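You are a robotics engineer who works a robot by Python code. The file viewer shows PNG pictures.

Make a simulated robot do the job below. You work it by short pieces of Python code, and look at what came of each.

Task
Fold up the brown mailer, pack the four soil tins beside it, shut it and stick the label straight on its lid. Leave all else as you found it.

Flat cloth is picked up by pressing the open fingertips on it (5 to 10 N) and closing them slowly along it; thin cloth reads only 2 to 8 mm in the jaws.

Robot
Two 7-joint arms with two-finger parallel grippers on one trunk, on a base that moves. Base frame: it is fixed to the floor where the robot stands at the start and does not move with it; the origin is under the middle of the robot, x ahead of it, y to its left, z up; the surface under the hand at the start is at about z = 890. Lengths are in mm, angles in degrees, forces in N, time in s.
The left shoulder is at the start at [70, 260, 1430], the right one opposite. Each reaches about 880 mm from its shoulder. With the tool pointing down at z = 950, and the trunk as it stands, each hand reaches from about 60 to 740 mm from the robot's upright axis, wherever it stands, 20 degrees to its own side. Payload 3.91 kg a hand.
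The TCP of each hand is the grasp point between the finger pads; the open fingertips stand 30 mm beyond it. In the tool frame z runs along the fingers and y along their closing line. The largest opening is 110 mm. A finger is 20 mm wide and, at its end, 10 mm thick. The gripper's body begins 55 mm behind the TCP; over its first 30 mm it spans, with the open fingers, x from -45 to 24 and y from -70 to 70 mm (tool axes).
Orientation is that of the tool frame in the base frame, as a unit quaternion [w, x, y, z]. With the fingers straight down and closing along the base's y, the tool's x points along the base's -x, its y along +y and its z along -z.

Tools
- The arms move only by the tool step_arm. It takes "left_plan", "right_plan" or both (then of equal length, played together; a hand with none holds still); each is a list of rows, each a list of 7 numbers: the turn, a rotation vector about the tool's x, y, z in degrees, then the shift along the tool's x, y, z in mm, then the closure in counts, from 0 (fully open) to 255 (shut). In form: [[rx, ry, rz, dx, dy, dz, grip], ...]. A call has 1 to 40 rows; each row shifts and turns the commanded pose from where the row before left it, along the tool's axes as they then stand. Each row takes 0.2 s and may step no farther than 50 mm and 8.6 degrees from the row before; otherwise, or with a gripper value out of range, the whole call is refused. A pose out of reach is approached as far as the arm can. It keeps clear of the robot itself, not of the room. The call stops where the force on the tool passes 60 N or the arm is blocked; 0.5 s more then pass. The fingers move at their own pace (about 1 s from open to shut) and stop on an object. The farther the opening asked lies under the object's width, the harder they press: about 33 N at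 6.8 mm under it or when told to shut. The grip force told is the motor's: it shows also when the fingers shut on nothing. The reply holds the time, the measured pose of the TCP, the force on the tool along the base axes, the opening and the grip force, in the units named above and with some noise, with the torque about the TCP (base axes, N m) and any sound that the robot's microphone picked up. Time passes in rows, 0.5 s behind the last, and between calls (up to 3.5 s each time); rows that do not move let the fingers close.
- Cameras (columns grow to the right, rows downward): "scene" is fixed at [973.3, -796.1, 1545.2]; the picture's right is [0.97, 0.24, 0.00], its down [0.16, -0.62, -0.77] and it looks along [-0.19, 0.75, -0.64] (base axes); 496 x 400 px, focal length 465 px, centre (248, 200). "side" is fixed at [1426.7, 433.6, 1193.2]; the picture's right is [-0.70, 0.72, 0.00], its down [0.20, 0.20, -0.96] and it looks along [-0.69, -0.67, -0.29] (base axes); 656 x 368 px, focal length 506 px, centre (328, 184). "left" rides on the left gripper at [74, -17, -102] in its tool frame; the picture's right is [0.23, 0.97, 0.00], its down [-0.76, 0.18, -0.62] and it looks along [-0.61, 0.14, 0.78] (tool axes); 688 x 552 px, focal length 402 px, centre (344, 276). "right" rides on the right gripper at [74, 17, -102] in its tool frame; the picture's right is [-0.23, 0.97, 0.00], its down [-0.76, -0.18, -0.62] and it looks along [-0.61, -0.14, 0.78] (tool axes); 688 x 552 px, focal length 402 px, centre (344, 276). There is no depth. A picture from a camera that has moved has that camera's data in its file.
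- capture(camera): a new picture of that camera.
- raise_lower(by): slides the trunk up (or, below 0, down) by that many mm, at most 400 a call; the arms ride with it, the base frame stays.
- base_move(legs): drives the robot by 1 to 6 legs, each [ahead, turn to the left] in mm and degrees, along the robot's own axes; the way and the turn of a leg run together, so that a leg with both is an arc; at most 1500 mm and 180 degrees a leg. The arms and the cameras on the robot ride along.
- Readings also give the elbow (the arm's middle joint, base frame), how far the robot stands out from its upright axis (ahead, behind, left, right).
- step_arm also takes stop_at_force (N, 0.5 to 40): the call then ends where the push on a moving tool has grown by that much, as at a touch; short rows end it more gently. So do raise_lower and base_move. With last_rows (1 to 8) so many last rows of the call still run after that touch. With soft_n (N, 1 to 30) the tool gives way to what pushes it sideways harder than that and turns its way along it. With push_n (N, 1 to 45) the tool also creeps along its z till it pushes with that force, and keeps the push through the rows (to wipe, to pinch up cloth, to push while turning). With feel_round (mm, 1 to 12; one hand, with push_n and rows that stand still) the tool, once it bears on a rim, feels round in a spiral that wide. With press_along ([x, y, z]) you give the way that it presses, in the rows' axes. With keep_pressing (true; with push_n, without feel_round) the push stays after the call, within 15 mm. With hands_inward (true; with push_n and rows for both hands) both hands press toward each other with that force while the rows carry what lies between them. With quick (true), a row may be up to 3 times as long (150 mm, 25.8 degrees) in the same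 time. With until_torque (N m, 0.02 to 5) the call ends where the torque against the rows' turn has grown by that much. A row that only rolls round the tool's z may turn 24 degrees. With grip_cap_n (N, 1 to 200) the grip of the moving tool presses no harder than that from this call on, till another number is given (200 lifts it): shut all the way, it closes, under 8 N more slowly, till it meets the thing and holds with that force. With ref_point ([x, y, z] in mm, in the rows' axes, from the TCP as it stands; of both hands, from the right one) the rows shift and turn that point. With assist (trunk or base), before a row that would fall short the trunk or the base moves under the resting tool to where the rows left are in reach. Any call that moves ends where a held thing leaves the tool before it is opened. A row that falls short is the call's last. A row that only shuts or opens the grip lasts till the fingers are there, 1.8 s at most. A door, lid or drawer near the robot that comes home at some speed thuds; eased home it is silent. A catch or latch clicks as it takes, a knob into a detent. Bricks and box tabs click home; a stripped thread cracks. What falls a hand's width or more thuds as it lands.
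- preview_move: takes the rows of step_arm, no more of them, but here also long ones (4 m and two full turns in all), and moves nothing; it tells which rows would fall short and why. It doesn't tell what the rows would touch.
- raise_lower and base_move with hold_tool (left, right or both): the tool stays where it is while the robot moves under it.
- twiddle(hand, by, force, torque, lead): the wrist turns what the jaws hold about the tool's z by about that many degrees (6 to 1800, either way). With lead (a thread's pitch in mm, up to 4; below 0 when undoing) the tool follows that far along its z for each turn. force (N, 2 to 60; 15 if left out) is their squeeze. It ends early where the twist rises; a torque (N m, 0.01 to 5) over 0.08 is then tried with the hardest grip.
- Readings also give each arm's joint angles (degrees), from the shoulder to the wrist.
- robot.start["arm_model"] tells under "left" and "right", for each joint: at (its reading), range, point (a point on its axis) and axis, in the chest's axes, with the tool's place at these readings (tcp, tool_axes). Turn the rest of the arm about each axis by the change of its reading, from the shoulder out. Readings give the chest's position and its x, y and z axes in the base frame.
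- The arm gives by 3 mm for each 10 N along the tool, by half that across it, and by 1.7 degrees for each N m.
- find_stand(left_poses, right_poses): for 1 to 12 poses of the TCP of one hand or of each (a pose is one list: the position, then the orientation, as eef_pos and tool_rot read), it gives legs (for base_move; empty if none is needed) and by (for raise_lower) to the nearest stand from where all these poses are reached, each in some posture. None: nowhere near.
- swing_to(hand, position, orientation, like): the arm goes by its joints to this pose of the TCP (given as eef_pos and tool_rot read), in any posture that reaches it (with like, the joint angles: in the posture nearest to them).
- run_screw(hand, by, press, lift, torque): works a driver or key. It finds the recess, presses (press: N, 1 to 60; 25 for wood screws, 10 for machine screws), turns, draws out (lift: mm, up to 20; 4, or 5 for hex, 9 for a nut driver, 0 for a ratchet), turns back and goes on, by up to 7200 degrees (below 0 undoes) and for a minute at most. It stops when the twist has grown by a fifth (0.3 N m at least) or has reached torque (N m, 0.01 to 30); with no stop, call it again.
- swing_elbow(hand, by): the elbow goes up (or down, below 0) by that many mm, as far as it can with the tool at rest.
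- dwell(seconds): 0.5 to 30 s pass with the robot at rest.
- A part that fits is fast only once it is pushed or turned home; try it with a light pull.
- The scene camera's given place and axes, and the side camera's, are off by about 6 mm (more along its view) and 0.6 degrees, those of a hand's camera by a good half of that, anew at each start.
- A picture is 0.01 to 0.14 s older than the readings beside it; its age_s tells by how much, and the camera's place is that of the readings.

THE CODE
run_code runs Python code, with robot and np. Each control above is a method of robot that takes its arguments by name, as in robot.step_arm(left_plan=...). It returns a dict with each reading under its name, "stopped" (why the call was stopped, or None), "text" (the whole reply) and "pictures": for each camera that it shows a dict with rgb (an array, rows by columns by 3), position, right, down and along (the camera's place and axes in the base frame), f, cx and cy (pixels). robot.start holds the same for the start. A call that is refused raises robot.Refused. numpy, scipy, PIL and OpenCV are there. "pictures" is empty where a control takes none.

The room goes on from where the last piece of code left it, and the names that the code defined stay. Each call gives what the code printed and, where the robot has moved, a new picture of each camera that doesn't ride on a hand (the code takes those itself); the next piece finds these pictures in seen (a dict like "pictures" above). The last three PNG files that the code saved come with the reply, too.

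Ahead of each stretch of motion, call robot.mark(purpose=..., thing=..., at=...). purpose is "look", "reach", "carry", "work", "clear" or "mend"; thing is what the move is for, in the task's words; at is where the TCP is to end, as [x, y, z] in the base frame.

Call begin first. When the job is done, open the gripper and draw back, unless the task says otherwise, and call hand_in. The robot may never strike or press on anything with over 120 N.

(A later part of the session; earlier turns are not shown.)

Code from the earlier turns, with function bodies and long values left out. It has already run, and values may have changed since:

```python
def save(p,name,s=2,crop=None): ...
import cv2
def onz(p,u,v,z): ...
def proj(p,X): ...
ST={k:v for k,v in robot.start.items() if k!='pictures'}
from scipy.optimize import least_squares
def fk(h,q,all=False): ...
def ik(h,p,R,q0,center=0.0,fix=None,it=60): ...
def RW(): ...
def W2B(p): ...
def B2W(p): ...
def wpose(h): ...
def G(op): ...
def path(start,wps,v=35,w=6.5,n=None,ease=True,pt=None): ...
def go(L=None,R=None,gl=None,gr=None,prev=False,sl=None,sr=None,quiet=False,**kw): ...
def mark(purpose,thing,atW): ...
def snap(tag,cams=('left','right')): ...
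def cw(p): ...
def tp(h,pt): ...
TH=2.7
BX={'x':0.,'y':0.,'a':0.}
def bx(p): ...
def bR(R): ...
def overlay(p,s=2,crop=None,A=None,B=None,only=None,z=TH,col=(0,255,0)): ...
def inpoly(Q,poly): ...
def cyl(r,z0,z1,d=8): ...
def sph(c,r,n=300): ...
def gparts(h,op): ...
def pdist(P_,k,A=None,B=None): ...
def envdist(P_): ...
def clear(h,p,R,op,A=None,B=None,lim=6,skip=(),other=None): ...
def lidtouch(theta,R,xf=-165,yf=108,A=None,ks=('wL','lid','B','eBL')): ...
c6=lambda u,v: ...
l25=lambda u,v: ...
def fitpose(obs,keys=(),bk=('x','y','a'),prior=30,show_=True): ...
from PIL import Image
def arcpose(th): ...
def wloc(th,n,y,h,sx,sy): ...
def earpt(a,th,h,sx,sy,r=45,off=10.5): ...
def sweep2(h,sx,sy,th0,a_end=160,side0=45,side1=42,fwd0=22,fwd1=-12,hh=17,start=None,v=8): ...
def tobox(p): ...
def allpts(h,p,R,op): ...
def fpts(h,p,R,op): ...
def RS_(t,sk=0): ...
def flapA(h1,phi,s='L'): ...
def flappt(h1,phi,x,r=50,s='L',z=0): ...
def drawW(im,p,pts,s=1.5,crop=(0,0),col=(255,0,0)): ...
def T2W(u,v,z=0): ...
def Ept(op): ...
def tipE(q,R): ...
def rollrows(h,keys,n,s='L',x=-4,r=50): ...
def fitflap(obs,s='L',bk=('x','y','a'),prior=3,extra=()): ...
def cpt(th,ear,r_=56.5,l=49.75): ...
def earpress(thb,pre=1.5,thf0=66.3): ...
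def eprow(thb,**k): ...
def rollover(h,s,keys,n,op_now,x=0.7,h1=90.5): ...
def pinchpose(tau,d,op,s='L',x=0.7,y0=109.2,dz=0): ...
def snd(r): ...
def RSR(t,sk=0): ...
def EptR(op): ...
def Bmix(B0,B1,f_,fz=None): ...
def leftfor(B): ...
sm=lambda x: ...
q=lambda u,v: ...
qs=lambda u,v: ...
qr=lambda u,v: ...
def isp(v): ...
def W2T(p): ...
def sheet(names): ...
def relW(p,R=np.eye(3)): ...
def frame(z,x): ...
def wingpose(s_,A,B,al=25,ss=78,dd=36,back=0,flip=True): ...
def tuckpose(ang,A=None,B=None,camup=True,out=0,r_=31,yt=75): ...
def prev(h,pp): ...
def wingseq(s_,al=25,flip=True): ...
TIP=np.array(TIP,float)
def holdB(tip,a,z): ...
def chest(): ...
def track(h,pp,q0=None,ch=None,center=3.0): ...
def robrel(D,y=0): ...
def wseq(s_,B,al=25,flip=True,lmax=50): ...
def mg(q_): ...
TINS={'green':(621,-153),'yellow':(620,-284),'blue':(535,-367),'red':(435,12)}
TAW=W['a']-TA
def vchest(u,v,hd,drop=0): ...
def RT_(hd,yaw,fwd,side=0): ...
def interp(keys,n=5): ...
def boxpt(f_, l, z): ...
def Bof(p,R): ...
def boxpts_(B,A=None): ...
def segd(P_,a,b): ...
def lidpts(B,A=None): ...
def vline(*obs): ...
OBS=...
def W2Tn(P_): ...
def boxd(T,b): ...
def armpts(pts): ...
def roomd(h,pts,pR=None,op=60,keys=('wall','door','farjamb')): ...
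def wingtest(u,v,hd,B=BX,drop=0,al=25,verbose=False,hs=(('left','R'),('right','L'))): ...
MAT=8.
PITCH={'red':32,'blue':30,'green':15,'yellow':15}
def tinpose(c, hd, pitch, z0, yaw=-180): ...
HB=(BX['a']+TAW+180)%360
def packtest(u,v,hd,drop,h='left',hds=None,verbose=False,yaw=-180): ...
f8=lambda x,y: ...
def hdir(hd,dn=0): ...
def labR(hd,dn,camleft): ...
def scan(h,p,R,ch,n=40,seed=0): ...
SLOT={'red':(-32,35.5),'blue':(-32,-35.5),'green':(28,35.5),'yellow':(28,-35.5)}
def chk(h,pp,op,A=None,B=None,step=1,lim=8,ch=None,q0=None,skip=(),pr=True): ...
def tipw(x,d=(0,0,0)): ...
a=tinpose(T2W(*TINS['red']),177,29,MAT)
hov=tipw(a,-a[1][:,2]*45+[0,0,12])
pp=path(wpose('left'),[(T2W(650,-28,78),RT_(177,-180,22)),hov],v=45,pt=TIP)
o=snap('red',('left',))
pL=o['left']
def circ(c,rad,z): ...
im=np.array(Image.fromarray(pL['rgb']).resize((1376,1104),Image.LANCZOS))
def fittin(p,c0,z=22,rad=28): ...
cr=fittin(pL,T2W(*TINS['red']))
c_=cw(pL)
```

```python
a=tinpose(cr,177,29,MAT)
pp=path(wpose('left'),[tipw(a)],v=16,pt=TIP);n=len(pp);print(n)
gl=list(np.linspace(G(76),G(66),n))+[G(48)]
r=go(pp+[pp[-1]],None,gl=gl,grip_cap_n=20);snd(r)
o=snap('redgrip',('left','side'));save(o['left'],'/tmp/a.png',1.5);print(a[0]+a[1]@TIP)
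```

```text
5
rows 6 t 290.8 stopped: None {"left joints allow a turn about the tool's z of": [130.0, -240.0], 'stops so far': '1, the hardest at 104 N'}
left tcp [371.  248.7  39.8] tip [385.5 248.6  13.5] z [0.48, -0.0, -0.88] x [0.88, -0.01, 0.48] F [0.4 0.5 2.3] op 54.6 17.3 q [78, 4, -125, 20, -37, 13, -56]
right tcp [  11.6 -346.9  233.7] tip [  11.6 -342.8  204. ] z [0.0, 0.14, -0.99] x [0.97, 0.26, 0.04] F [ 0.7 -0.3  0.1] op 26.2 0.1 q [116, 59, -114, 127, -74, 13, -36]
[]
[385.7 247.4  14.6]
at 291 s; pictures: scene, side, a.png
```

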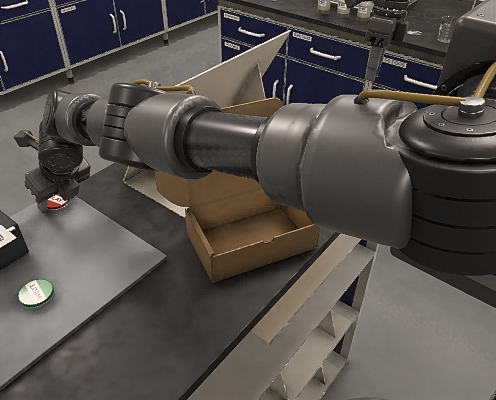

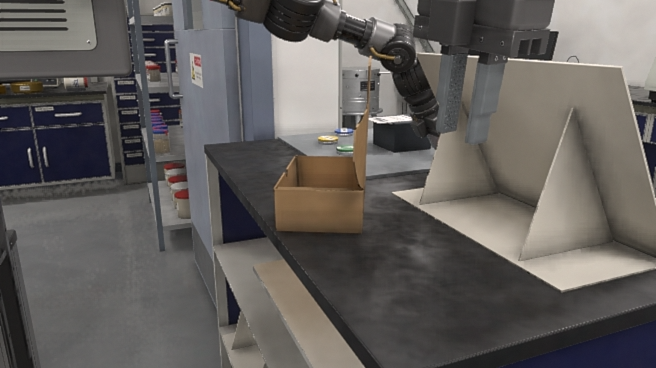

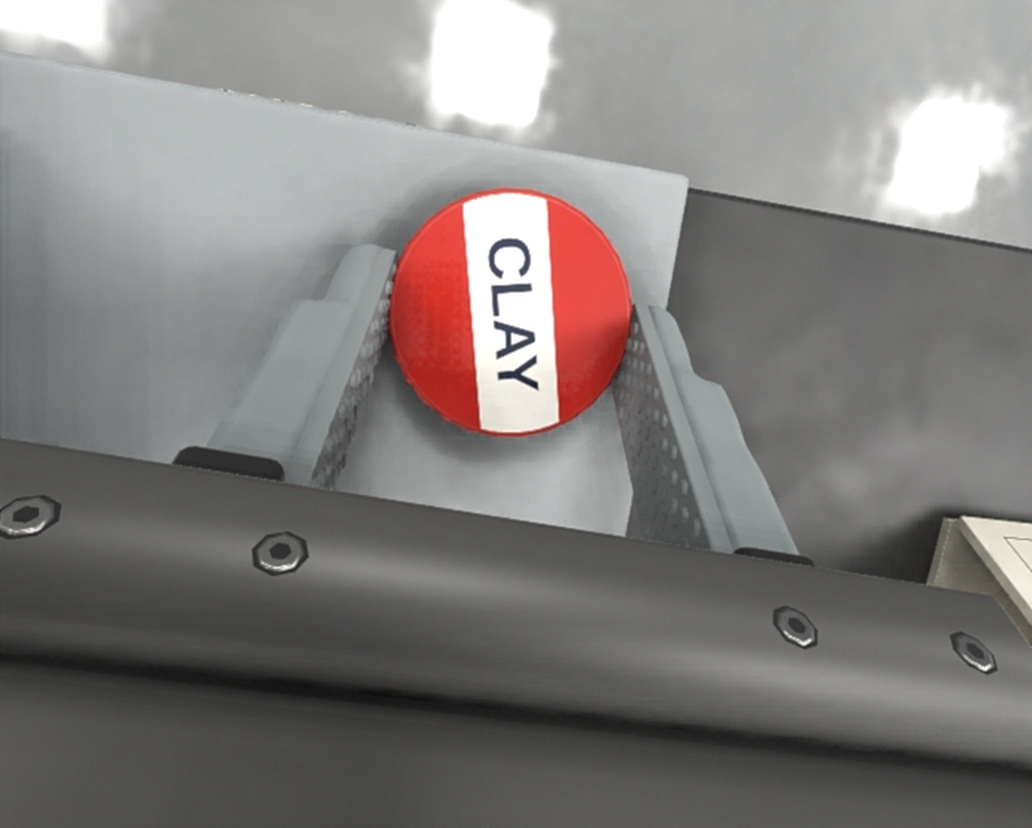

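```python
def placepose(k,dz=0): 
    p,R=tinpose(bx([*SLOT[k],0]),HB,PITCH[k],TH+dz);return p,R
b=placepose('red',-0.6)
hovb=tipw(b,-b[1][:,2]*92)
print(tobox(hovb[0]).round(0))
s0=wpose('left');t0_=tp('left',TIP)
pp=path(s0,[(t0_+[-28,0,45],s0[1]),(T2W(640,-25,92),RT_(172,-180,27)),(bx([20,-150,98]),RT_(160,-180,27)),hovb],v=42,pt=TIP)
t_=chk('left',pp,55);prev('left',pp)
pp2=path(pp[-1],[tipw(b)],n=5,pt=TIP,ease=False);t2=chk('left',pp2,58,q0=t_[-1][0],lim=12)
```

```text
[11. 36. 89.]
0 [442.   9.  37.] q [79, 11, -101, 32, -47, -5, -70] e 0.0 arm-box 86 arm-room 88 hand-room 52 []
1 [457.   8.  57.] q [78, 17, -91, 44, -52, -16, -71] e 0.0 arm-box 97 arm-room 89 hand-room 62 []
2 [479.   6.  67.] q [77, 22, -86, 55, -56, -21, -68] e 0.0 arm-box 97 arm-room 92 hand-room 64 []
3 [509.   0.  75.] q [77, 27, -85, 67, -59, -25, -63] e 0.0 arm-box 88 arm-room 100 hand-room 59 []
4 [546.  -9.  82.] q [78, 33, -87, 79, -61, -26, -57] e 0.0 arm-box 79 arm-room 110 hand-room 54 []
5 [586. -18.  87.] q [80, 38, -91, 91, -62, -27, -50] e 0.0 arm-box 77 arm-room 127 hand-room 56 []
6 [626. -24.  91.] q [82, 42, -94, 101, -63, -28, -44] e 0.0 arm-box 84 arm-room 126 hand-room 76 []
7 [664. -22.  94.] q [84, 45, -97, 110, -63, -30, -40] e 0.0 arm-box 96 arm-room 116 hand-room 107 []
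8 [703.  -6.  96.] q [85, 45, -100, 119, -64, -32, -35] e 0.0 arm-box 106 arm-room 115 hand-room 149 []
9 [739.  20.  97.] q [88, 42, -105, 126, -65, -35, -28] e 0.0 arm-box 118 arm-room 124 hand-room 191 []
10 [766.  46.  98.] q [90, 38, -109, 131, -66, -38, -21] e 0.0 arm-box 123 arm-room 143 hand-room 226 []
11 [786.  73.  98.] q [92, 31, -113, 134, -67, -41, -12] e 0.0 arm-box 124 arm-room 177 hand-room 257 []
12 [804. 102.  97.] q [95, 22, -118, 136, -67, -43, -2] e 0.0 arm-box 127 arm-room 199 hand-room 288 []
13 [819. 132.  95.] q [97, 13, -121, 137, -68, -44, 7] e 0.0 arm-box 127 arm-room 206 hand-room 318 []
14 [830. 162.  93.] q [98, 5, -123, 136, -68, -45, 14] e 0.0 arm-box 124 arm-room 200 hand-room 346 []
15 [837. 190.  91.] q [98, 0, -123, 135, -69, -44, 18] e 0.0 arm-box 119 arm-room 193 hand-room 370 []
16 [842. 215.  89.] q [98, -5, -122, 132, -70, -43, 19] e 0.0 arm-box 113 arm-room 188 hand-room 389 []
left 17 every row is in reach
0 [834. 220.  73.] q [94, -3, -121, 129, -69, -44, 14] e 0.0 arm-box 100 arm-room 175 hand-room 383 []
1 [826. 224.  57.] q [90, -1, -120, 125, -69, -45, 8] e 0.0 arm-box 84 arm-room 165 hand-room 377 []
2 [818. 228.  41.] q [86, 1, -118, 121, -68, -46, 2] e 0.0 arm-box 67 arm-room 157 hand-room 372 []
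3 [810. 232.  25.] q [82, 3, -115, 117, -68, -48, -5] e 0.0 arm-box 52 arm-room 153 hand-room 369 []
4 [802. 236.   9.] q [77, 5, -112, 113, -67, -49, -12] e 0.0 arm-box 38 arm-room 153 hand-room 366 [('f+', 'bot', 1.4), ('f-', 'bot', 1.4), ('body', 'eFL', 9.5), ('body', 'oL', 10.8), ('body', 'sL', 6.0), ('body', 'iL', 4.9), ('cam', 'lid', 8.7)]
at 291 s; pictures: scene, side
```

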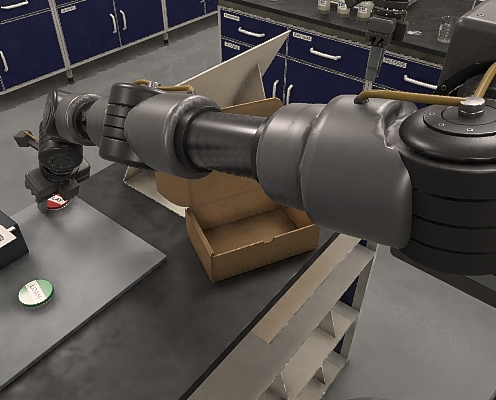

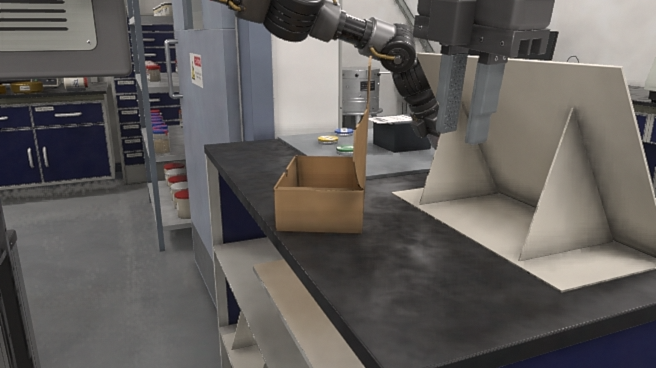

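```python
mark('carry','red soil tin (CLAY)',b[0])
r=go(pp,None);snd(r);print(W2T(B2W(ST['left_elbow'])).round(0))
o=snap('redhov',('left',));Image.fromarray(overlay(o['left'],2)).save('/tmp/a.png')
```

```text
rows 17 t 294.8 stopped: None {"left joints allow a turn about the tool's z of": [190.0, -150.0], 'stops so far': '1, the hardest at 104 N'}
left tcp [-28.2  27.2 110.8] tip [-14.7  21.3  84.7] z [0.45, -0.2, -0.87] x [0.79, -0.35, 0.49] F [-0.6  0.4 -0.4] op 54.6 17.7 q [96, -5, -121, 132, -72, -43, 21]
right tcp [  12.1 -345.9  233.9] tip [  12.1 -341.7  204.2] z [0.0, 0.14, -0.99] x [0.97, 0.26, 0.04] F [ 0.9 -0.2  0. ] op 26.2 0.1 q [117, 59, -114, 127, -74, 13, -36]
[]
[798.  43. 466.]
at 295 s; pictures: scene, side, a.png
```

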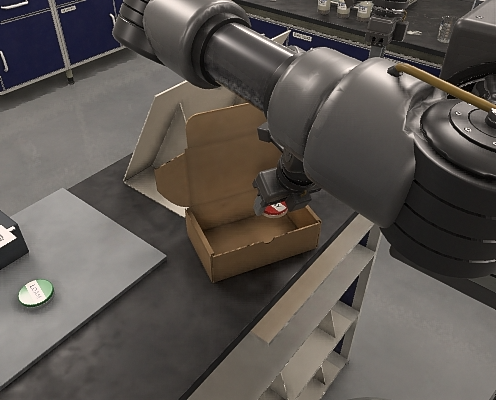

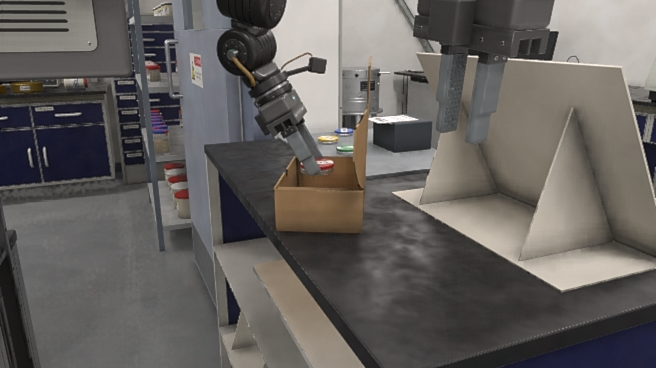

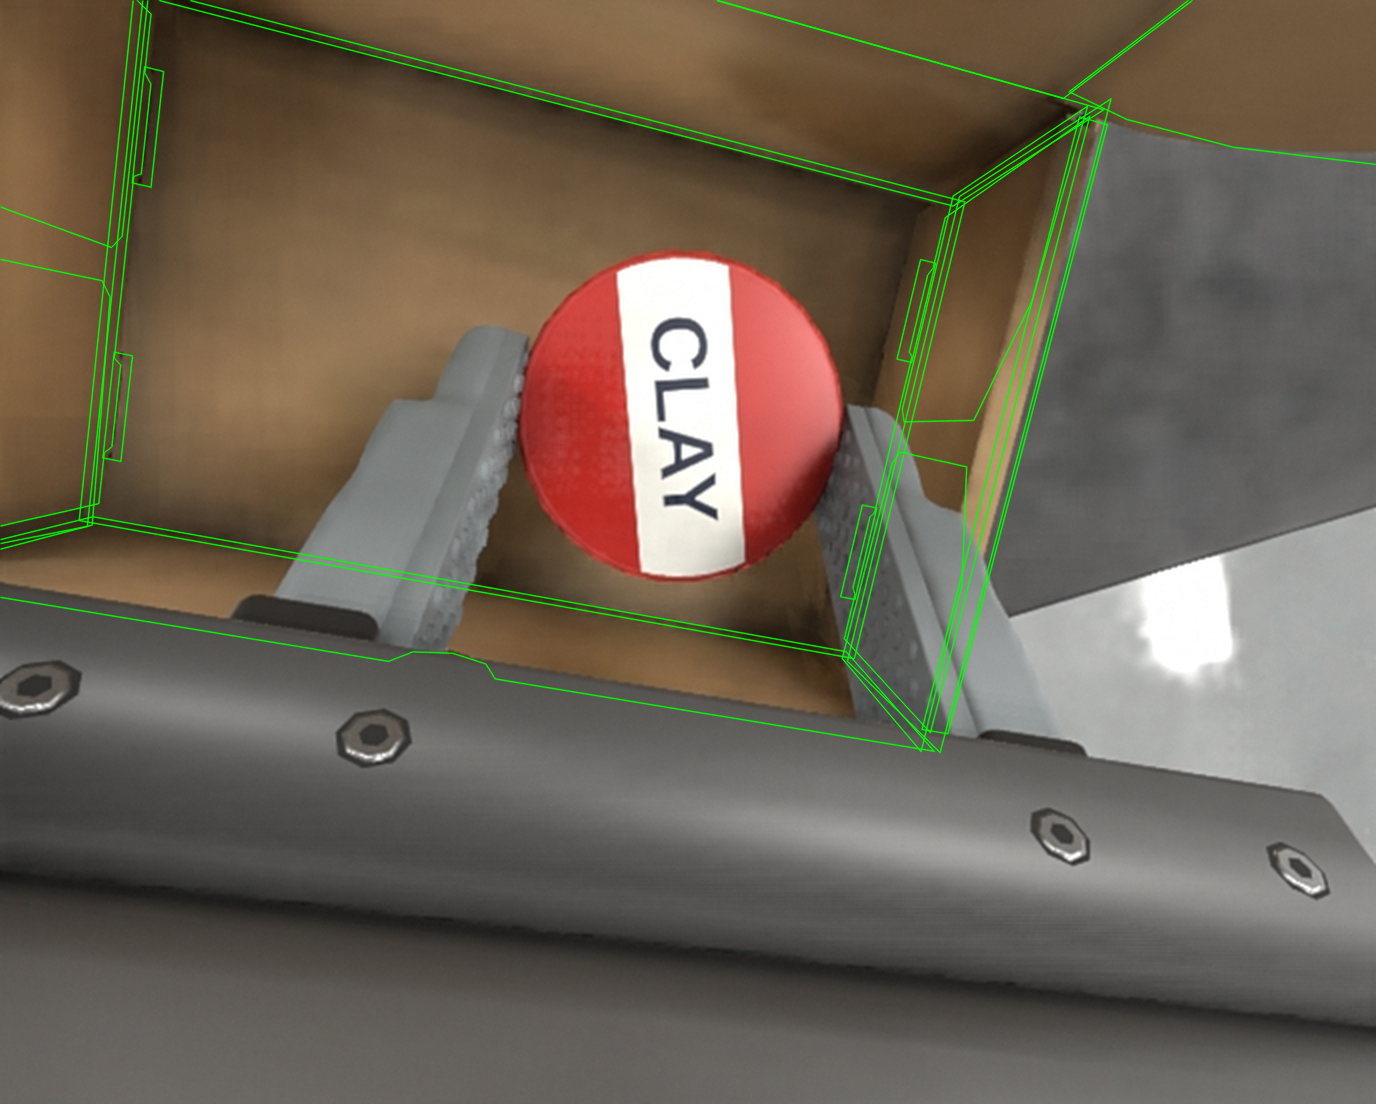

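```python
pL=o['left'];c_=cw(pL)
save(pL,'/tmp/a.png',5,(420,20,600,200));save(pL,'/tmp/b.png',4,(0,0,200,300))
print(tobox(onz(c_,918/2,210/2,2.7)).round(1),tobox(onz(c_,1105/2,123/2,70)).round(1),tobox(onz(c_,990/2,575/2,70)).round(1),tobox(onz(c_,1053/2,150/2,70.7)).round(1),tobox(onz(c_,966/2,500/2,70.7)).round(1))
```

```text
[-60.8  95.2   2.7] [-62.6 106.   70. ] [ 27.7 106.7  70. ] [-55.2  96.8  70.7] [13.5 97.2 70.7]
at 295 s; pictures: a.png, b.png
```

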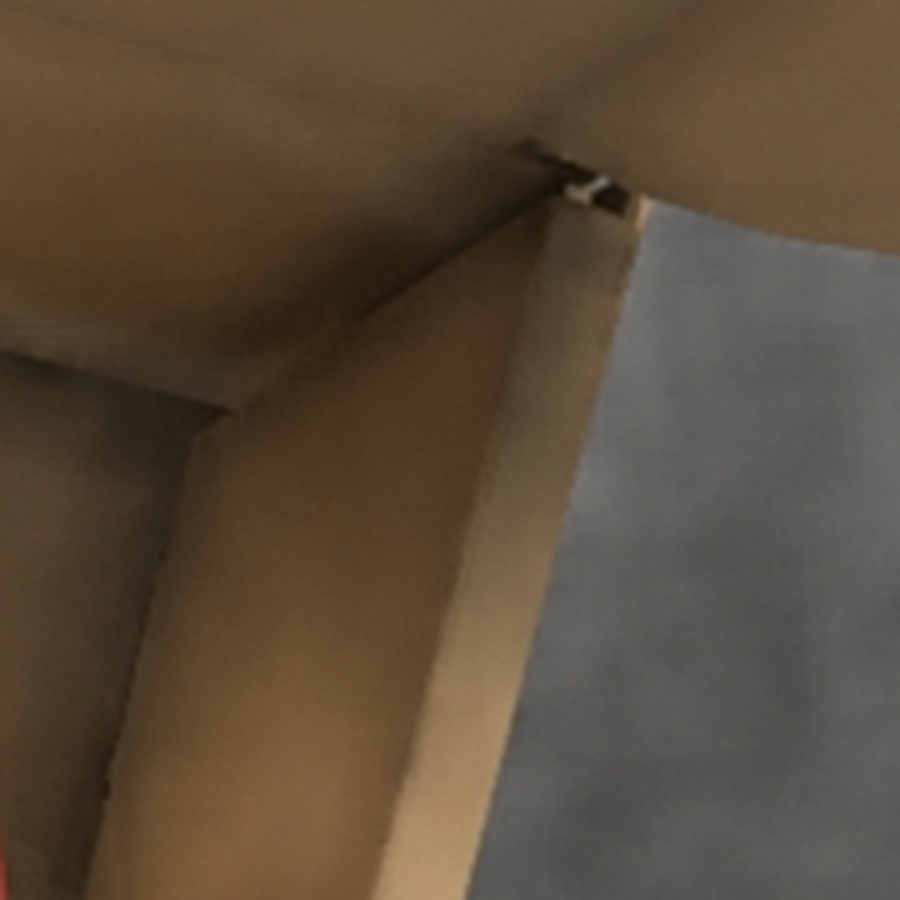

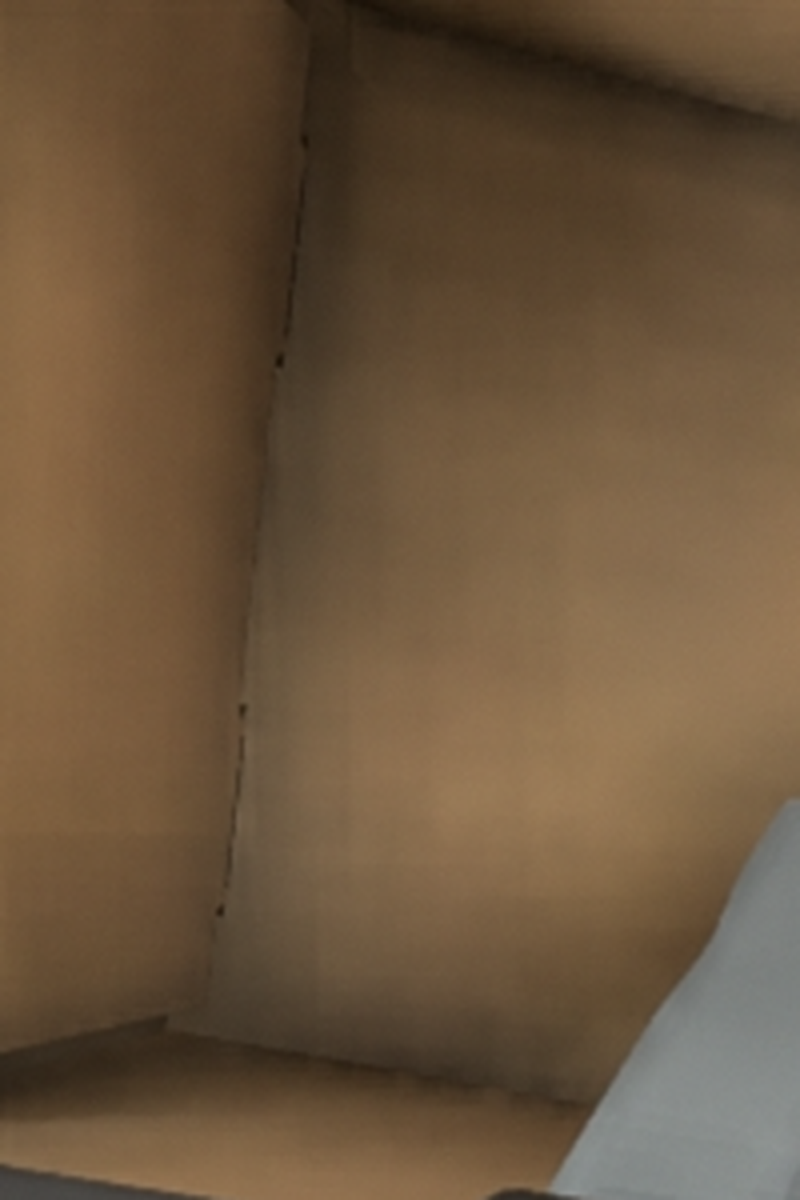

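```python
obs=[(pL,'bot',(-48,-99.5,2.7),np.array([305,140])/4),(pL,'bot',(-21.5,-99.5,2.7),np.array([280,362])/4),(pL,'bot',(21.5,-99.5,2.7),np.array([243,708])/4),(pL,'bot',(48,-99.5,2.7),np.array([220,913])/4),
(pL,'bot',(-48,99.3,2.7),np.array([161,548])/5+[420,20]),(pL,'bot',(-21.5,99.3,2.7),np.array([108,792])/5+[420,20]),(pL,'bot',(-63.5,108.5,70),np.array([636,224])/5+[420,20])]
B0=dict(BX);fitpose(obs,bk=('x','y','a','z'));print(B0);BX.update(B0)
fitpose(obs);HB=(BX['a']+TAW+180)%360
print(ST['chest position'],ST['chest axes'])
```

```text
pose {'x': 11.5, 'y': 54.9, 'a': 155.5, 'z': -2.6}
res [0.7 0.4 0.3 0.9 1.  0.1 1. ]
{'x': np.float64(10.098884437850394), 'y': np.float64(51.69387732043623), 'a': np.float64(155.75785540274148), 'z': 0, 'p': 0, 'r': 0}
pose {'x': 10.8, 'y': 54.1, 'a': 155.5}
res [0.5 0.6 0.8 0.8 2.6 1.8 3.2]
[1231.1, -292.3, 1331.4] [[-0.9066, 0.422, -0.0003], [-0.422, -0.9066, -0.0006], [-0.0005, -0.0004, 1.0]]
at 295 s; pictures: none, as the robot has not moved
```

```python
BX.update(x=11.2,y=54.6,a=155.5,z=0);HB=(BX['a']+TAW+180)%360
SLOT={'red':(-32,34.5),'blue':(-32,-34.5),'green':(27,34.5),'yellow':(27,-34.5)}
b=placepose('red',-0.6)
pp=path(wpose('left'),[tipw(b,[0,0,3])],n=14,pt=TIP,ease=False);pp+=[(b[0]+[0,0,z],b[1]) for z in (1,-1,-3,-5)]
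r=go(pp,None,stop_at_force=3.5);snd(r);print(tobox(tp('left',TIP)).round(1))
o=snap('redset',('left',));Image.fromarray(overlay(o['left'],1.5,only=['bot','F','lid','sL'])).save('/tmp/a.png')
```

```text
rows 18 t 299.6 stopped: stopped in row 18 (left hand): the force on the tool changed by as much as was asked; the commanded pose now lies on the row's line, as far along as the tool got {"left joints allow a turn about the tool's z of": [170.0, -190.0], 'stops so far': '1, the hardest at 104 N', 'stopped in row 18 (left hand)': "the force on the tool changed by as much as was asked; the commanded pose now lies on the row's line, as far along as the tool got"}
left tcp [14.8 16.9 33.5] tip [28.  10.9  7.2] z [0.44, -0.2, -0.88] x [0.8, -0.36, 0.48] F [-1.1  0.7  1.1] op 54.6 18.0 q [85, 2, -123, 115, -57, -46, -9]
right tcp [  11.8 -346.7  233.7] tip [  11.8 -342.5  204. ] z [0.0, 0.14, -0.99] x [0.97, 0.26, 0.04] F [ 0.1 -0.5  0.6] op 26.2 0.0 q [117, 59, -114, 127, -74, 13, -36]
[]
[-33.1  32.8   7.7]
at 300 s; pictures: scene, side, a.png
```

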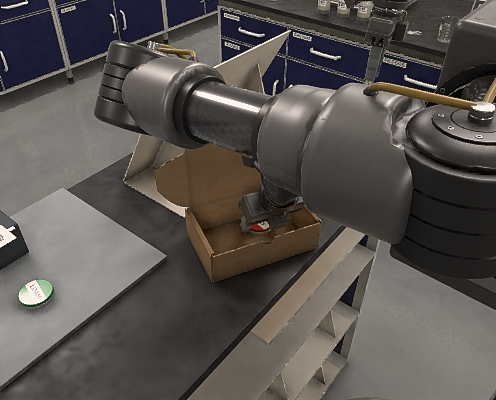

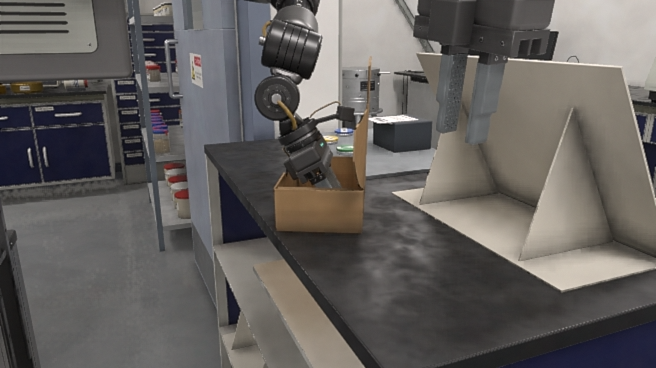

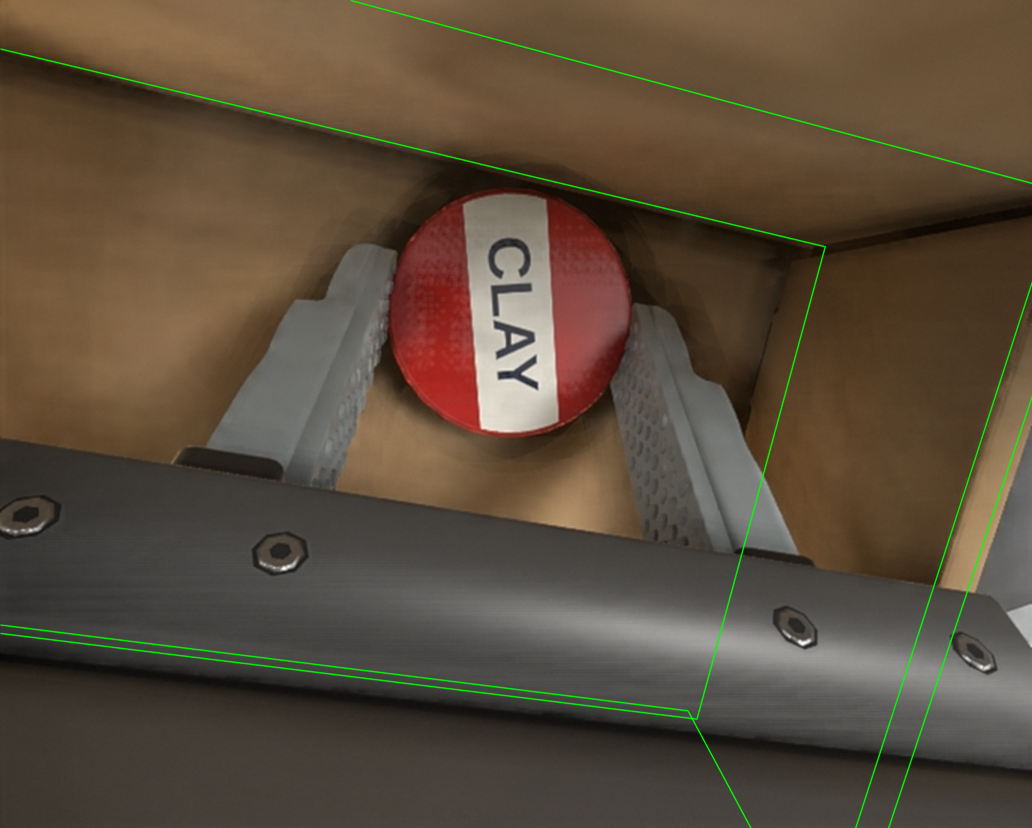

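```python
def worst(h,p,R,q0,ch=None):
    c,A_=ch or chest();out=[]
    for q3 in (-140,-125,-110,-95,-80,-60):
        q_,e=ik(h,A_.T@(W2B(p)-c),A_.T@RW()@R,q0,fix=(2,q3));pts=B2W(fk(h,q_,True)[2]@A_.T+c)
        if e<1: out.append((q3,W2T(pts[3]).round(0).astype(int).tolist(),int(roomd(h,pts))))
    return out
a=tinpose(T2W(*TINS['blue']),210,29,MAT);hov=tipw(a,-a[1][:,2]*50+[0,0,15])
s0=wpose('left')
pp=path(s0,[tipw(s0,-s0[1][:,2]*50),tipw(s0,-s0[1][:,2]*88+bR(np.eye(3))@[0,-12,0]),(bx([20,-150,100]),RT_(165,-180,27)),(T2W(660,-190,92),RT_(195,-180,27)),hov],v=42,pt=TIP)
t_=chk('left',pp,[61]*4+[72]*(len(pp)-4));prev('left',pp)
for i in (len(pp)-7,len(pp)-5,len(pp)-3,len(pp)-1): print(i,worst('left',*pp[i],t_[i][0]))
print(worst('left',*a,t_[-1][0]))
```

```text
0 [811. 227.  27.] q [83, 4, -116, 119, -68, -47, -4] e 0.0 arm-box 55 arm-room 154 hand-room 365 []
1 [821. 220.  50.] q [88, 1, -118, 124, -69, -46, 5] e 0.0 arm-box 76 arm-room 162 hand-room 370 []
2 [831. 208.  77.] q [95, 0, -121, 130, -69, -44, 13] e 0.0 arm-box 105 arm-room 179 hand-room 373 []
3 [830. 189.  88.] q [97, 1, -122, 134, -69, -43, 15] e 0.0 arm-box 114 arm-room 189 hand-room 361 []
4 [821. 161.  93.] q [98, 6, -122, 135, -68, -43, 13] e 0.0 arm-box 117 arm-room 196 hand-room 332 []
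5 [805. 127.  97.] q [98, 14, -121, 135, -67, -42, 7] e 0.0 arm-box 117 arm-room 194 hand-room 298 []
6 [786.  89.  99.] q [96, 24, -118, 134, -67, -40, -1] e 0.0 arm-box 116 arm-room 185 hand-room 260 []
7 [767.  50. 100.] q [94, 33, -114, 132, -66, -38, -10] e 0.0 arm-box 119 arm-room 164 hand-room 225 []
8 [751.  14. 100.] q [93, 39, -111, 130, -67, -37, -15] e 0.0 arm-box 129 arm-room 133 hand-room 196 []
9 [735. -23.  99.] q [91, 45, -109, 127, -67, -36, -19] e 0.0 arm-box 135 arm-room 113 hand-room 172 []
10 [720. -61.  98.] q [90, 50, -106, 123, -66, -34, -23] e 0.0 arm-box 146 arm-room 103 hand-room 155 []
11 [704. -98.  97.] q [88, 54, -103, 118, -66, -33, -26] e 0.0 arm-box 161 arm-room 101 hand-room 143 []
12 [ 687. -134.   95.] q [86, 56, -100, 113, -65, -31, -30] e 0.0 arm-box 180 arm-room 103 hand-room 120 []
13 [ 671. -169.   93.] q [84, 58, -98, 107, -65, -30, -33] e 0.0 arm-box 201 arm-room 106 hand-room 100 []
14 [ 653. -202.   91.] q [83, 59, -95, 101, -64, -29, -36] e 0.0 arm-box 223 arm-room 104 hand-room 80 []
15 [ 636. -233.   89.] q [81, 59, -93, 94, -62, -27, -41] e 0.0 arm-box 244 arm-room 97 hand-room 60 []
16 [ 618. -262.   86.] q [79, 59, -90, 87, -61, -26, -45] e 0.0 arm-box 264 arm-room 90 hand-room 40 []
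17 [ 601. -288.   82.] q [77, 58, -88, 79, -59, -25, -49] e 0.0 arm-box 282 arm-room 82 hand-room 30 []
18 [ 585. -312.   79.] q [76, 56, -85, 72, -58, -24, -54] e 0.0 arm-box 299 arm-room 76 hand-room 41 []
19 [ 570. -333.   76.] q [75, 54, -83, 63, -57, -22, -58] e 0.0 arm-box 316 arm-room 72 hand-room 50 []
20 [ 557. -351.   73.] q [74, 51, -81, 55, -56, -21, -62] e 0.0 arm-box 330 arm-room 72 hand-room 41 []
left 21 every row is in reach
14 [(-140, [915, -299, 499], 106), (-125, [928, -315, 466], 102), (-110, [938, -325, 435], 102), (-95, [946, -329, 406], 104), (-80, [952, -329, 378], 107), (-60, [958, -323, 338], 114)]
16 [(-140, [913, -300, 487], 98), (-125, [927, -315, 458], 92), (-110, [937, -324, 430], 89), (-95, [944, -328, 404], 90), (-80, [950, -328, 377], 91), (-60, [956, -323, 341], 96)]
18 [(-140, [900, -289, 472], 88), (-125, [912, -303, 447], 81), (-110, [922, -311, 422], 77), (-95, [929, -315, 398], 76), (-80, [935, -316, 374], 76), (-60, [941, -311, 342], 80)]
20 [(-140, [883, -272, 453], 76), (-125, [893, -284, 432], 76), (-110, [901, -291, 412], 74), (-95, [908, -295, 391], 72), (-80, [913, -296, 370], 72), (-60, [919, -293, 343], 74)]
[(-140, [860, -238, 391], 64), (-125, [867, -245, 377], 64), (-110, [873, -248, 363], 64), (-95, [878, -250, 350], 64), (-80, [883, -251, 337], 64), (-60, [890, -251, 319], 64)]
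at 300 s; pictures: scene, side
```

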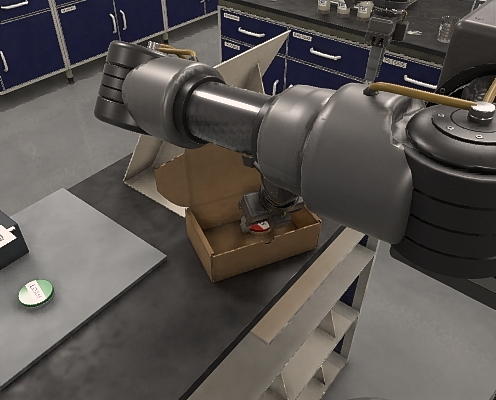

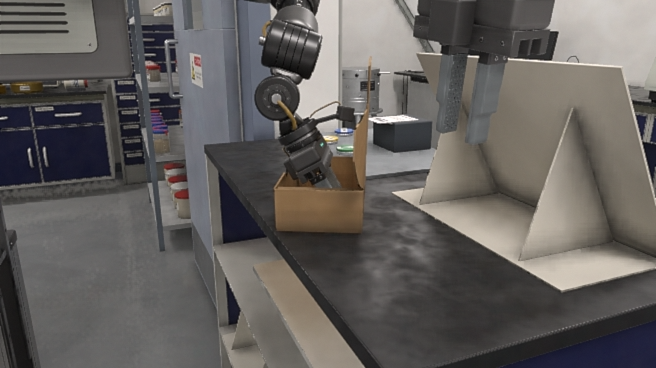

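```python
def release(k,op=61,d=86):
    s0=wpose('left');e=tipw(s0,-s0[1][:,2]*d+bR(np.eye(3))@[0,-6 if SLOT[k][1]>0 else 0,0])
    pp=[s0]+path(s0,[tipw(s0,-s0[1][:,2]*30),e],v=28,pt=TIP)
    mark('clear',k+' soil tin',e[0]);r=go(pp,None,gl=G(op),quiet=True);snd(r);return pp[-1]
s1=release('red')
o=snap('redrel',('left',));Image.fromarray(overlay(o['left'],1.2,only=['bot'])).save('/tmp/a.png')
mark('reach','blue soil tin',a[0])
pp=path(s1,[(bx([20,-150,100]),RT_(165,-180,27)),(T2W(672,-195,98),RT_(195,-180,27)),hov],v=42,pt=TIP)
r=go(pp,None,gl=G(72),sl=s1);snd(r);print(W2T(B2W(ST['left_elbow'])).round(0))
o=snap('blue',('left',));pL=o['left'];cb=fittin(pL,T2W(*TINS['blue']))
im=np.array(Image.fromarray(pL['rgb']).resize((1376,1104),Image.LANCZOS))
drawW(im,pL,circ(cb,cb[2],22),2,(0,0),(0,255,0));Image.fromarray(im).save('/tmp/b.png')
```

```text
rows 5 t 301.7 stopped: None {"left joints allow a turn about the tool's z of": [180.0, -150.0], 'stops so far': '1, the hardest at 104 N'}
[]
rows 18 t 305.8 stopped: None {"left joints allow a turn about the tool's z of": [140.0, -360.0], 'stops so far': '1, the hardest at 104 N'}
left tcp [230.4 596.7  98.7] tip [242.7 604.6  72.5] z [0.41, 0.26, -0.87] x [0.74, 0.47, 0.48] F [-0.3  1.1  0. ] op 72.5 0.1 q [91, 49, -121, 60, -43, -6, -43]
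right tcp [  12.3 -346.5  233.6] tip [  12.3 -342.4  203.9] z [0.0, 0.14, -0.99] x [0.97, 0.26, 0.04] F [ 0.9 -0.8  0.7] op 26.2 0.1 q [117, 59, -114, 127, -74, 13, -36]
[]
[ 896. -286.  431.]
tin W [263.  621.5  27.4] T [ 536.6 -368.5   22. ] rms 0.08 47
at 306 s; pictures: scene, side, a.png, b.png
```

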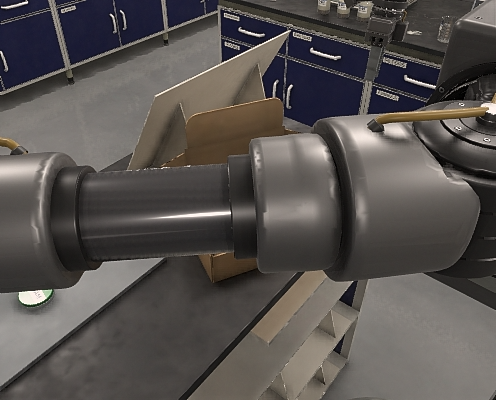

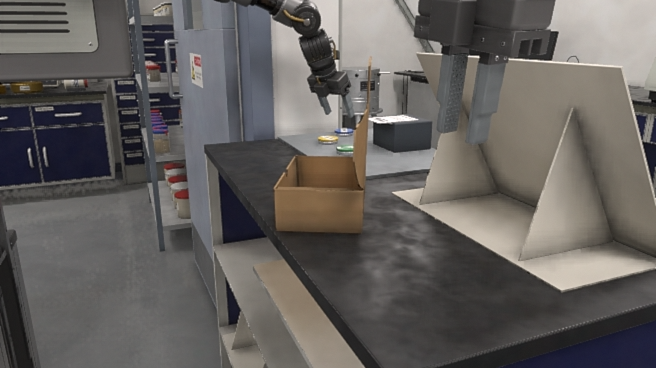

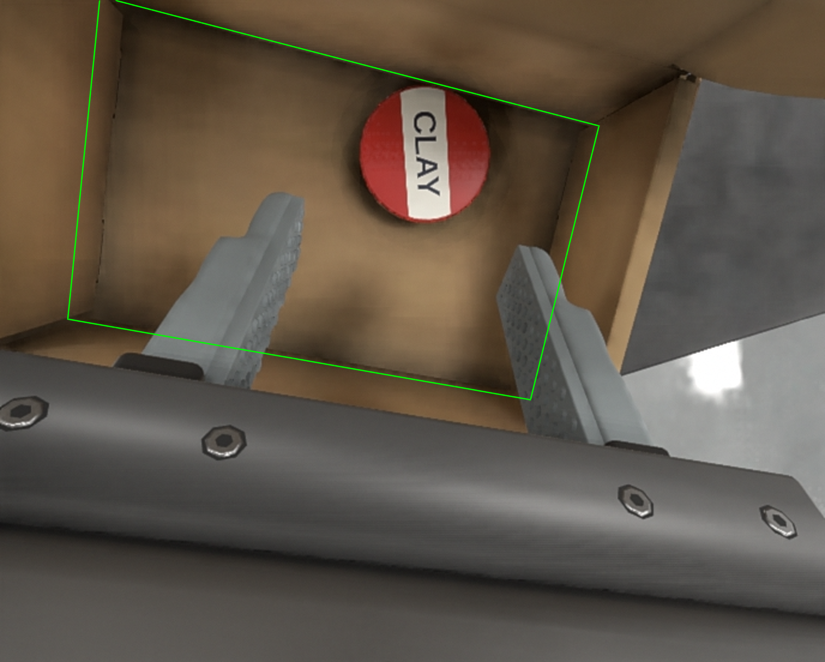

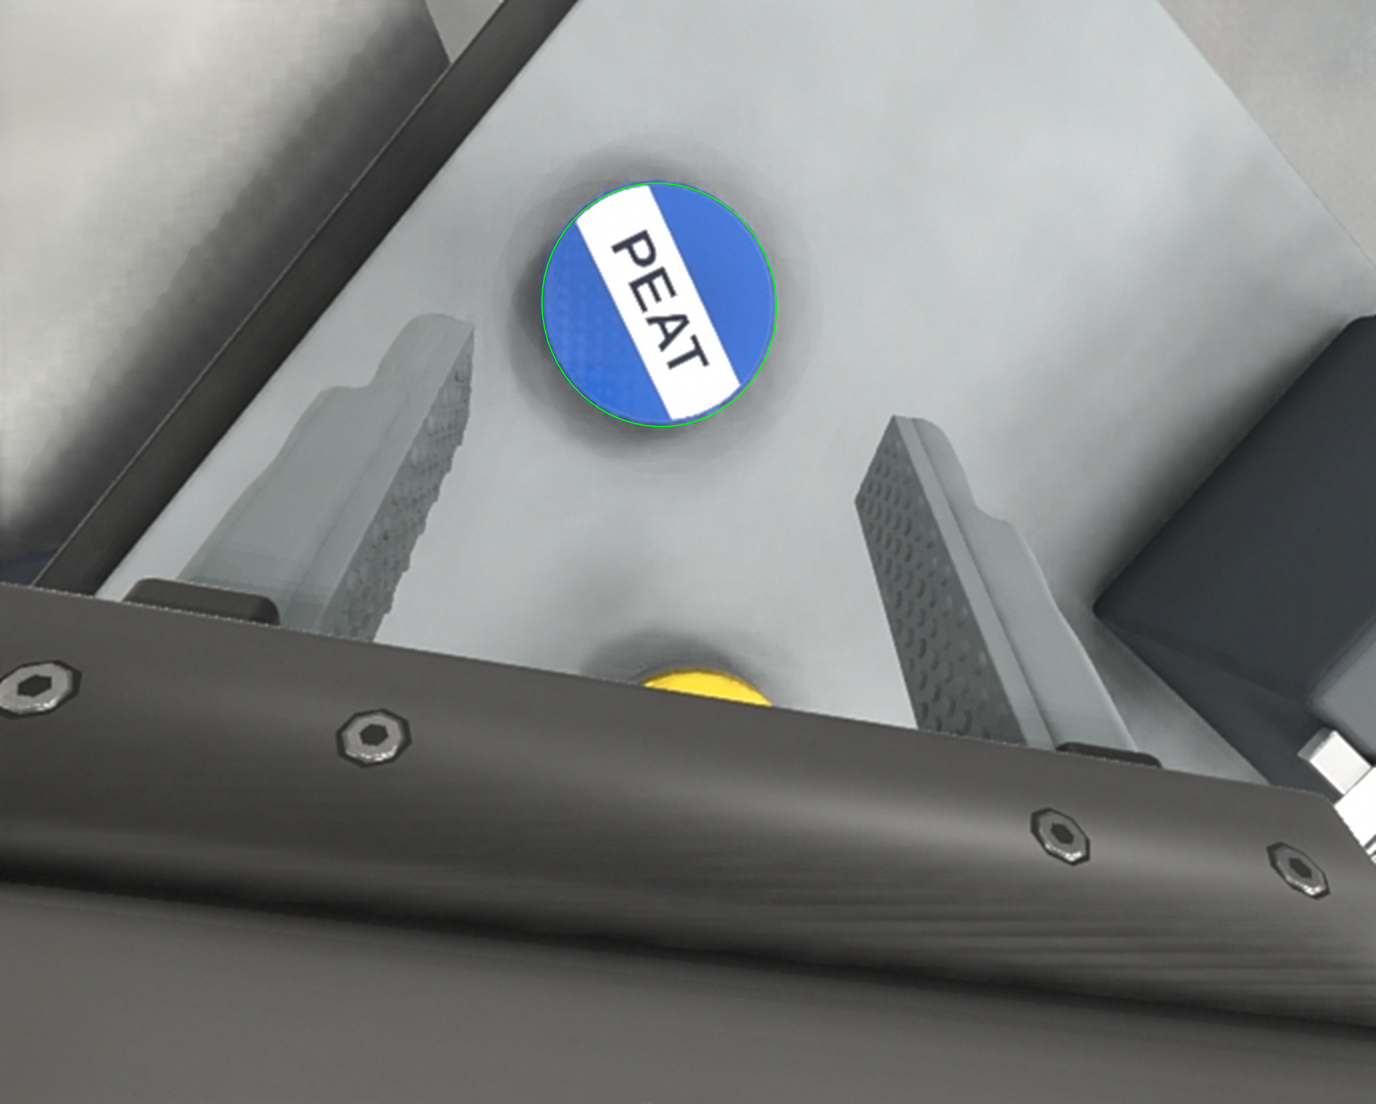

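```python
def pick(cc,hd,pitch):
    a=tinpose(cc,hd,pitch,MAT)
    pp=path(wpose('left'),[tipw(a)],v=16,pt=TIP);n=len(pp)
    r=go(pp+[pp[-1]],None,gl=list(np.linspace(G(72),G(66),n))+[G(48)],grip_cap_n=20);snd(r)
    assert r['stopped'] is None and 51<ST['left_gripper_width']<58 and ST['left_gripper_force']>10
    return a
a=pick(cb,210,29)
b=placepose('blue',-0.6);hovb=tipw(b,-b[1][:,2]*94)
s0=wpose('left');t0_=tp('left',TIP)
pp=path(s0,[(t0_-s0[1][:,2]*50+[0,0,5],s0[1]),(T2W(672,-215,92),RT_(195,-180,27)),(bx([22,-170,100]),RT_(165,-180,27)),hovb],v=42,pt=TIP)
t_=chk('left',pp,55,step=2);prev('left',pp)
```

```text
rows 6 t 308.1 stopped: None {"left joints allow a turn about the tool's z of": [140.0, -360.0], 'stops so far': '1, the hardest at 104 N'}
left tcp [251.8 612.3  42.3] tip [263.9 620.2  16. ] z [0.4, 0.26, -0.88] x [0.74, 0.48, 0.48] F [-0.2  0.8  1. ] op 54.5 19.0 q [80, 40, -121, 39, -37, 4, -46]
right tcp [  11.8 -346.5  233.7] tip [  11.9 -342.4  204. ] z [0.0, 0.14, -0.99] x [0.97, 0.26, 0.04] F [0.2 0.1 0.1] op 26.2 0.2 q [117, 59, -114, 127, -74, 13, -36]
[]
0 [ 544. -363.   42.] q [78, 46, -99, 45, -47, -9, -58] e 0.0 arm-box 329 arm-room 63 hand-room 30 []
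2 [ 571. -343.   72.] q [75, 54, -85, 62, -56, -20, -59] e 0.0 arm-box 326 arm-room 68 hand-room 49 []
4 [ 619. -292.   85.] q [74, 61, -83, 83, -61, -26, -51] e 0.0 arm-box 291 arm-room 79 hand-room 54 []
6 [ 669. -221.   92.] q [78, 63, -89, 103, -65, -29, -40] e 0.0 arm-box 244 arm-room 105 hand-room 98 []
8 [ 701. -146.   96.] q [83, 60, -96, 115, -66, -32, -34] e 0.0 arm-box 198 arm-room 110 hand-room 135 []
10 [726. -66.  99.] q [87, 52, -103, 124, -67, -34, -26] e 0.0 arm-box 156 arm-room 101 hand-room 161 []
12 [751.  10. 100.] q [91, 42, -109, 130, -67, -37, -19] e 0.0 arm-box 132 arm-room 124 hand-room 199 []
14 [777.  75.  98.] q [93, 30, -113, 133, -67, -40, -10] e 0.0 arm-box 116 arm-room 182 hand-room 252 []
16 [800. 129.  93.] q [94, 19, -117, 134, -67, -43, -3] e 0.0 arm-box 114 arm-room 189 hand-room 302 []
left 18 every row is in reach
at 308 s; pictures: scene, side
```

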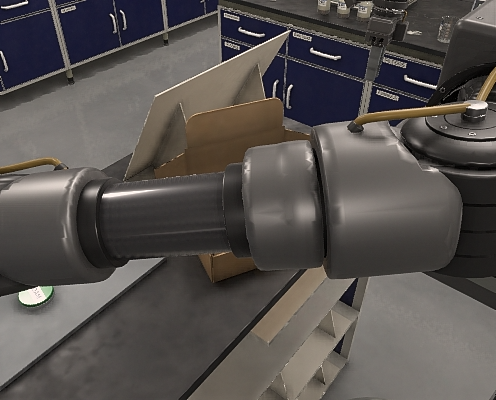

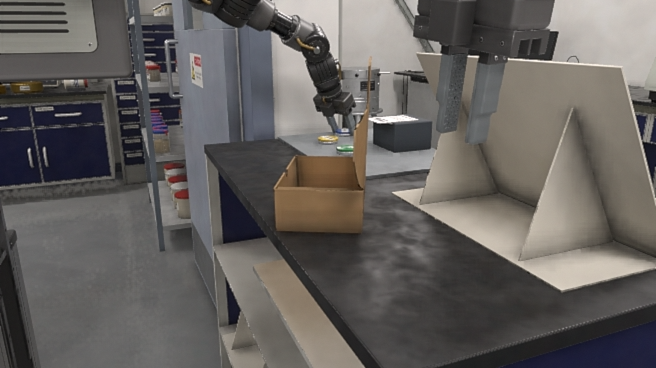

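```python
SLOT['blue']=(-32,-36.5);b=placepose('blue',1.0);hovb=tipw(b,-b[1][:,2]*94)
pp=path(s0,[(t0_-s0[1][:,2]*50+[0,0,5],s0[1]),(T2W(672,-215,94),RT_(195,-180,27)),(bx([22,-170,102]),RT_(165,-180,27)),hovb],v=42,pt=TIP)
mark('carry','blue soil tin',b[0])
r=go(pp,None);snd(r)
o=snap('bluehov',('left',));pL=o['left'];im=overlay(pL,1.5,only=['bot','F','slotBL','slotFL','slotBR','slotFR'])
drawW(im,pL,circ(bx([*SLOT['blue'],0]),27.5,17),1.5,(0,0),(0,255,255));Image.fromarray(im).save('/tmp/a.png')
x_=fittin(pL,bx([-32,33,0]),16.7);print(tobox([*x_[:2],0]).round(1),tobox(tp('left',TIP)).round(1))
```

```text
rows 18 t 312.2 stopped: None {"left joints allow a turn about the tool's z of": [170.0, -170.0], 'stops so far': '1, the hardest at 104 N'}
left tcp [  2.6 100.9 114.7] tip [15.9 94.9 88.5] z [0.44, -0.2, -0.87] x [0.79, -0.36, 0.49] F [ 0.2  0.1 -1. ] op 54.5 19.5 q [96, 15, -120, 134, -64, -44, -2]
right tcp [  12.  -346.8  233.6] tip [  12.  -342.7  203.9] z [0.0, 0.14, -0.99] x [0.97, 0.26, 0.04] F [0.2 0.2 0. ] op 26.2 0.1 q [117, 59, -114, 127, -74, 14, -36]
[]
tin W [26.1 10.8 40.1] T [801.5 230.5  16.7] rms 1.41 47
[-31.7  33.6   0. ] [ 12.7 -38.6  88.9]
at 312 s; pictures: scene, side, a.png
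```

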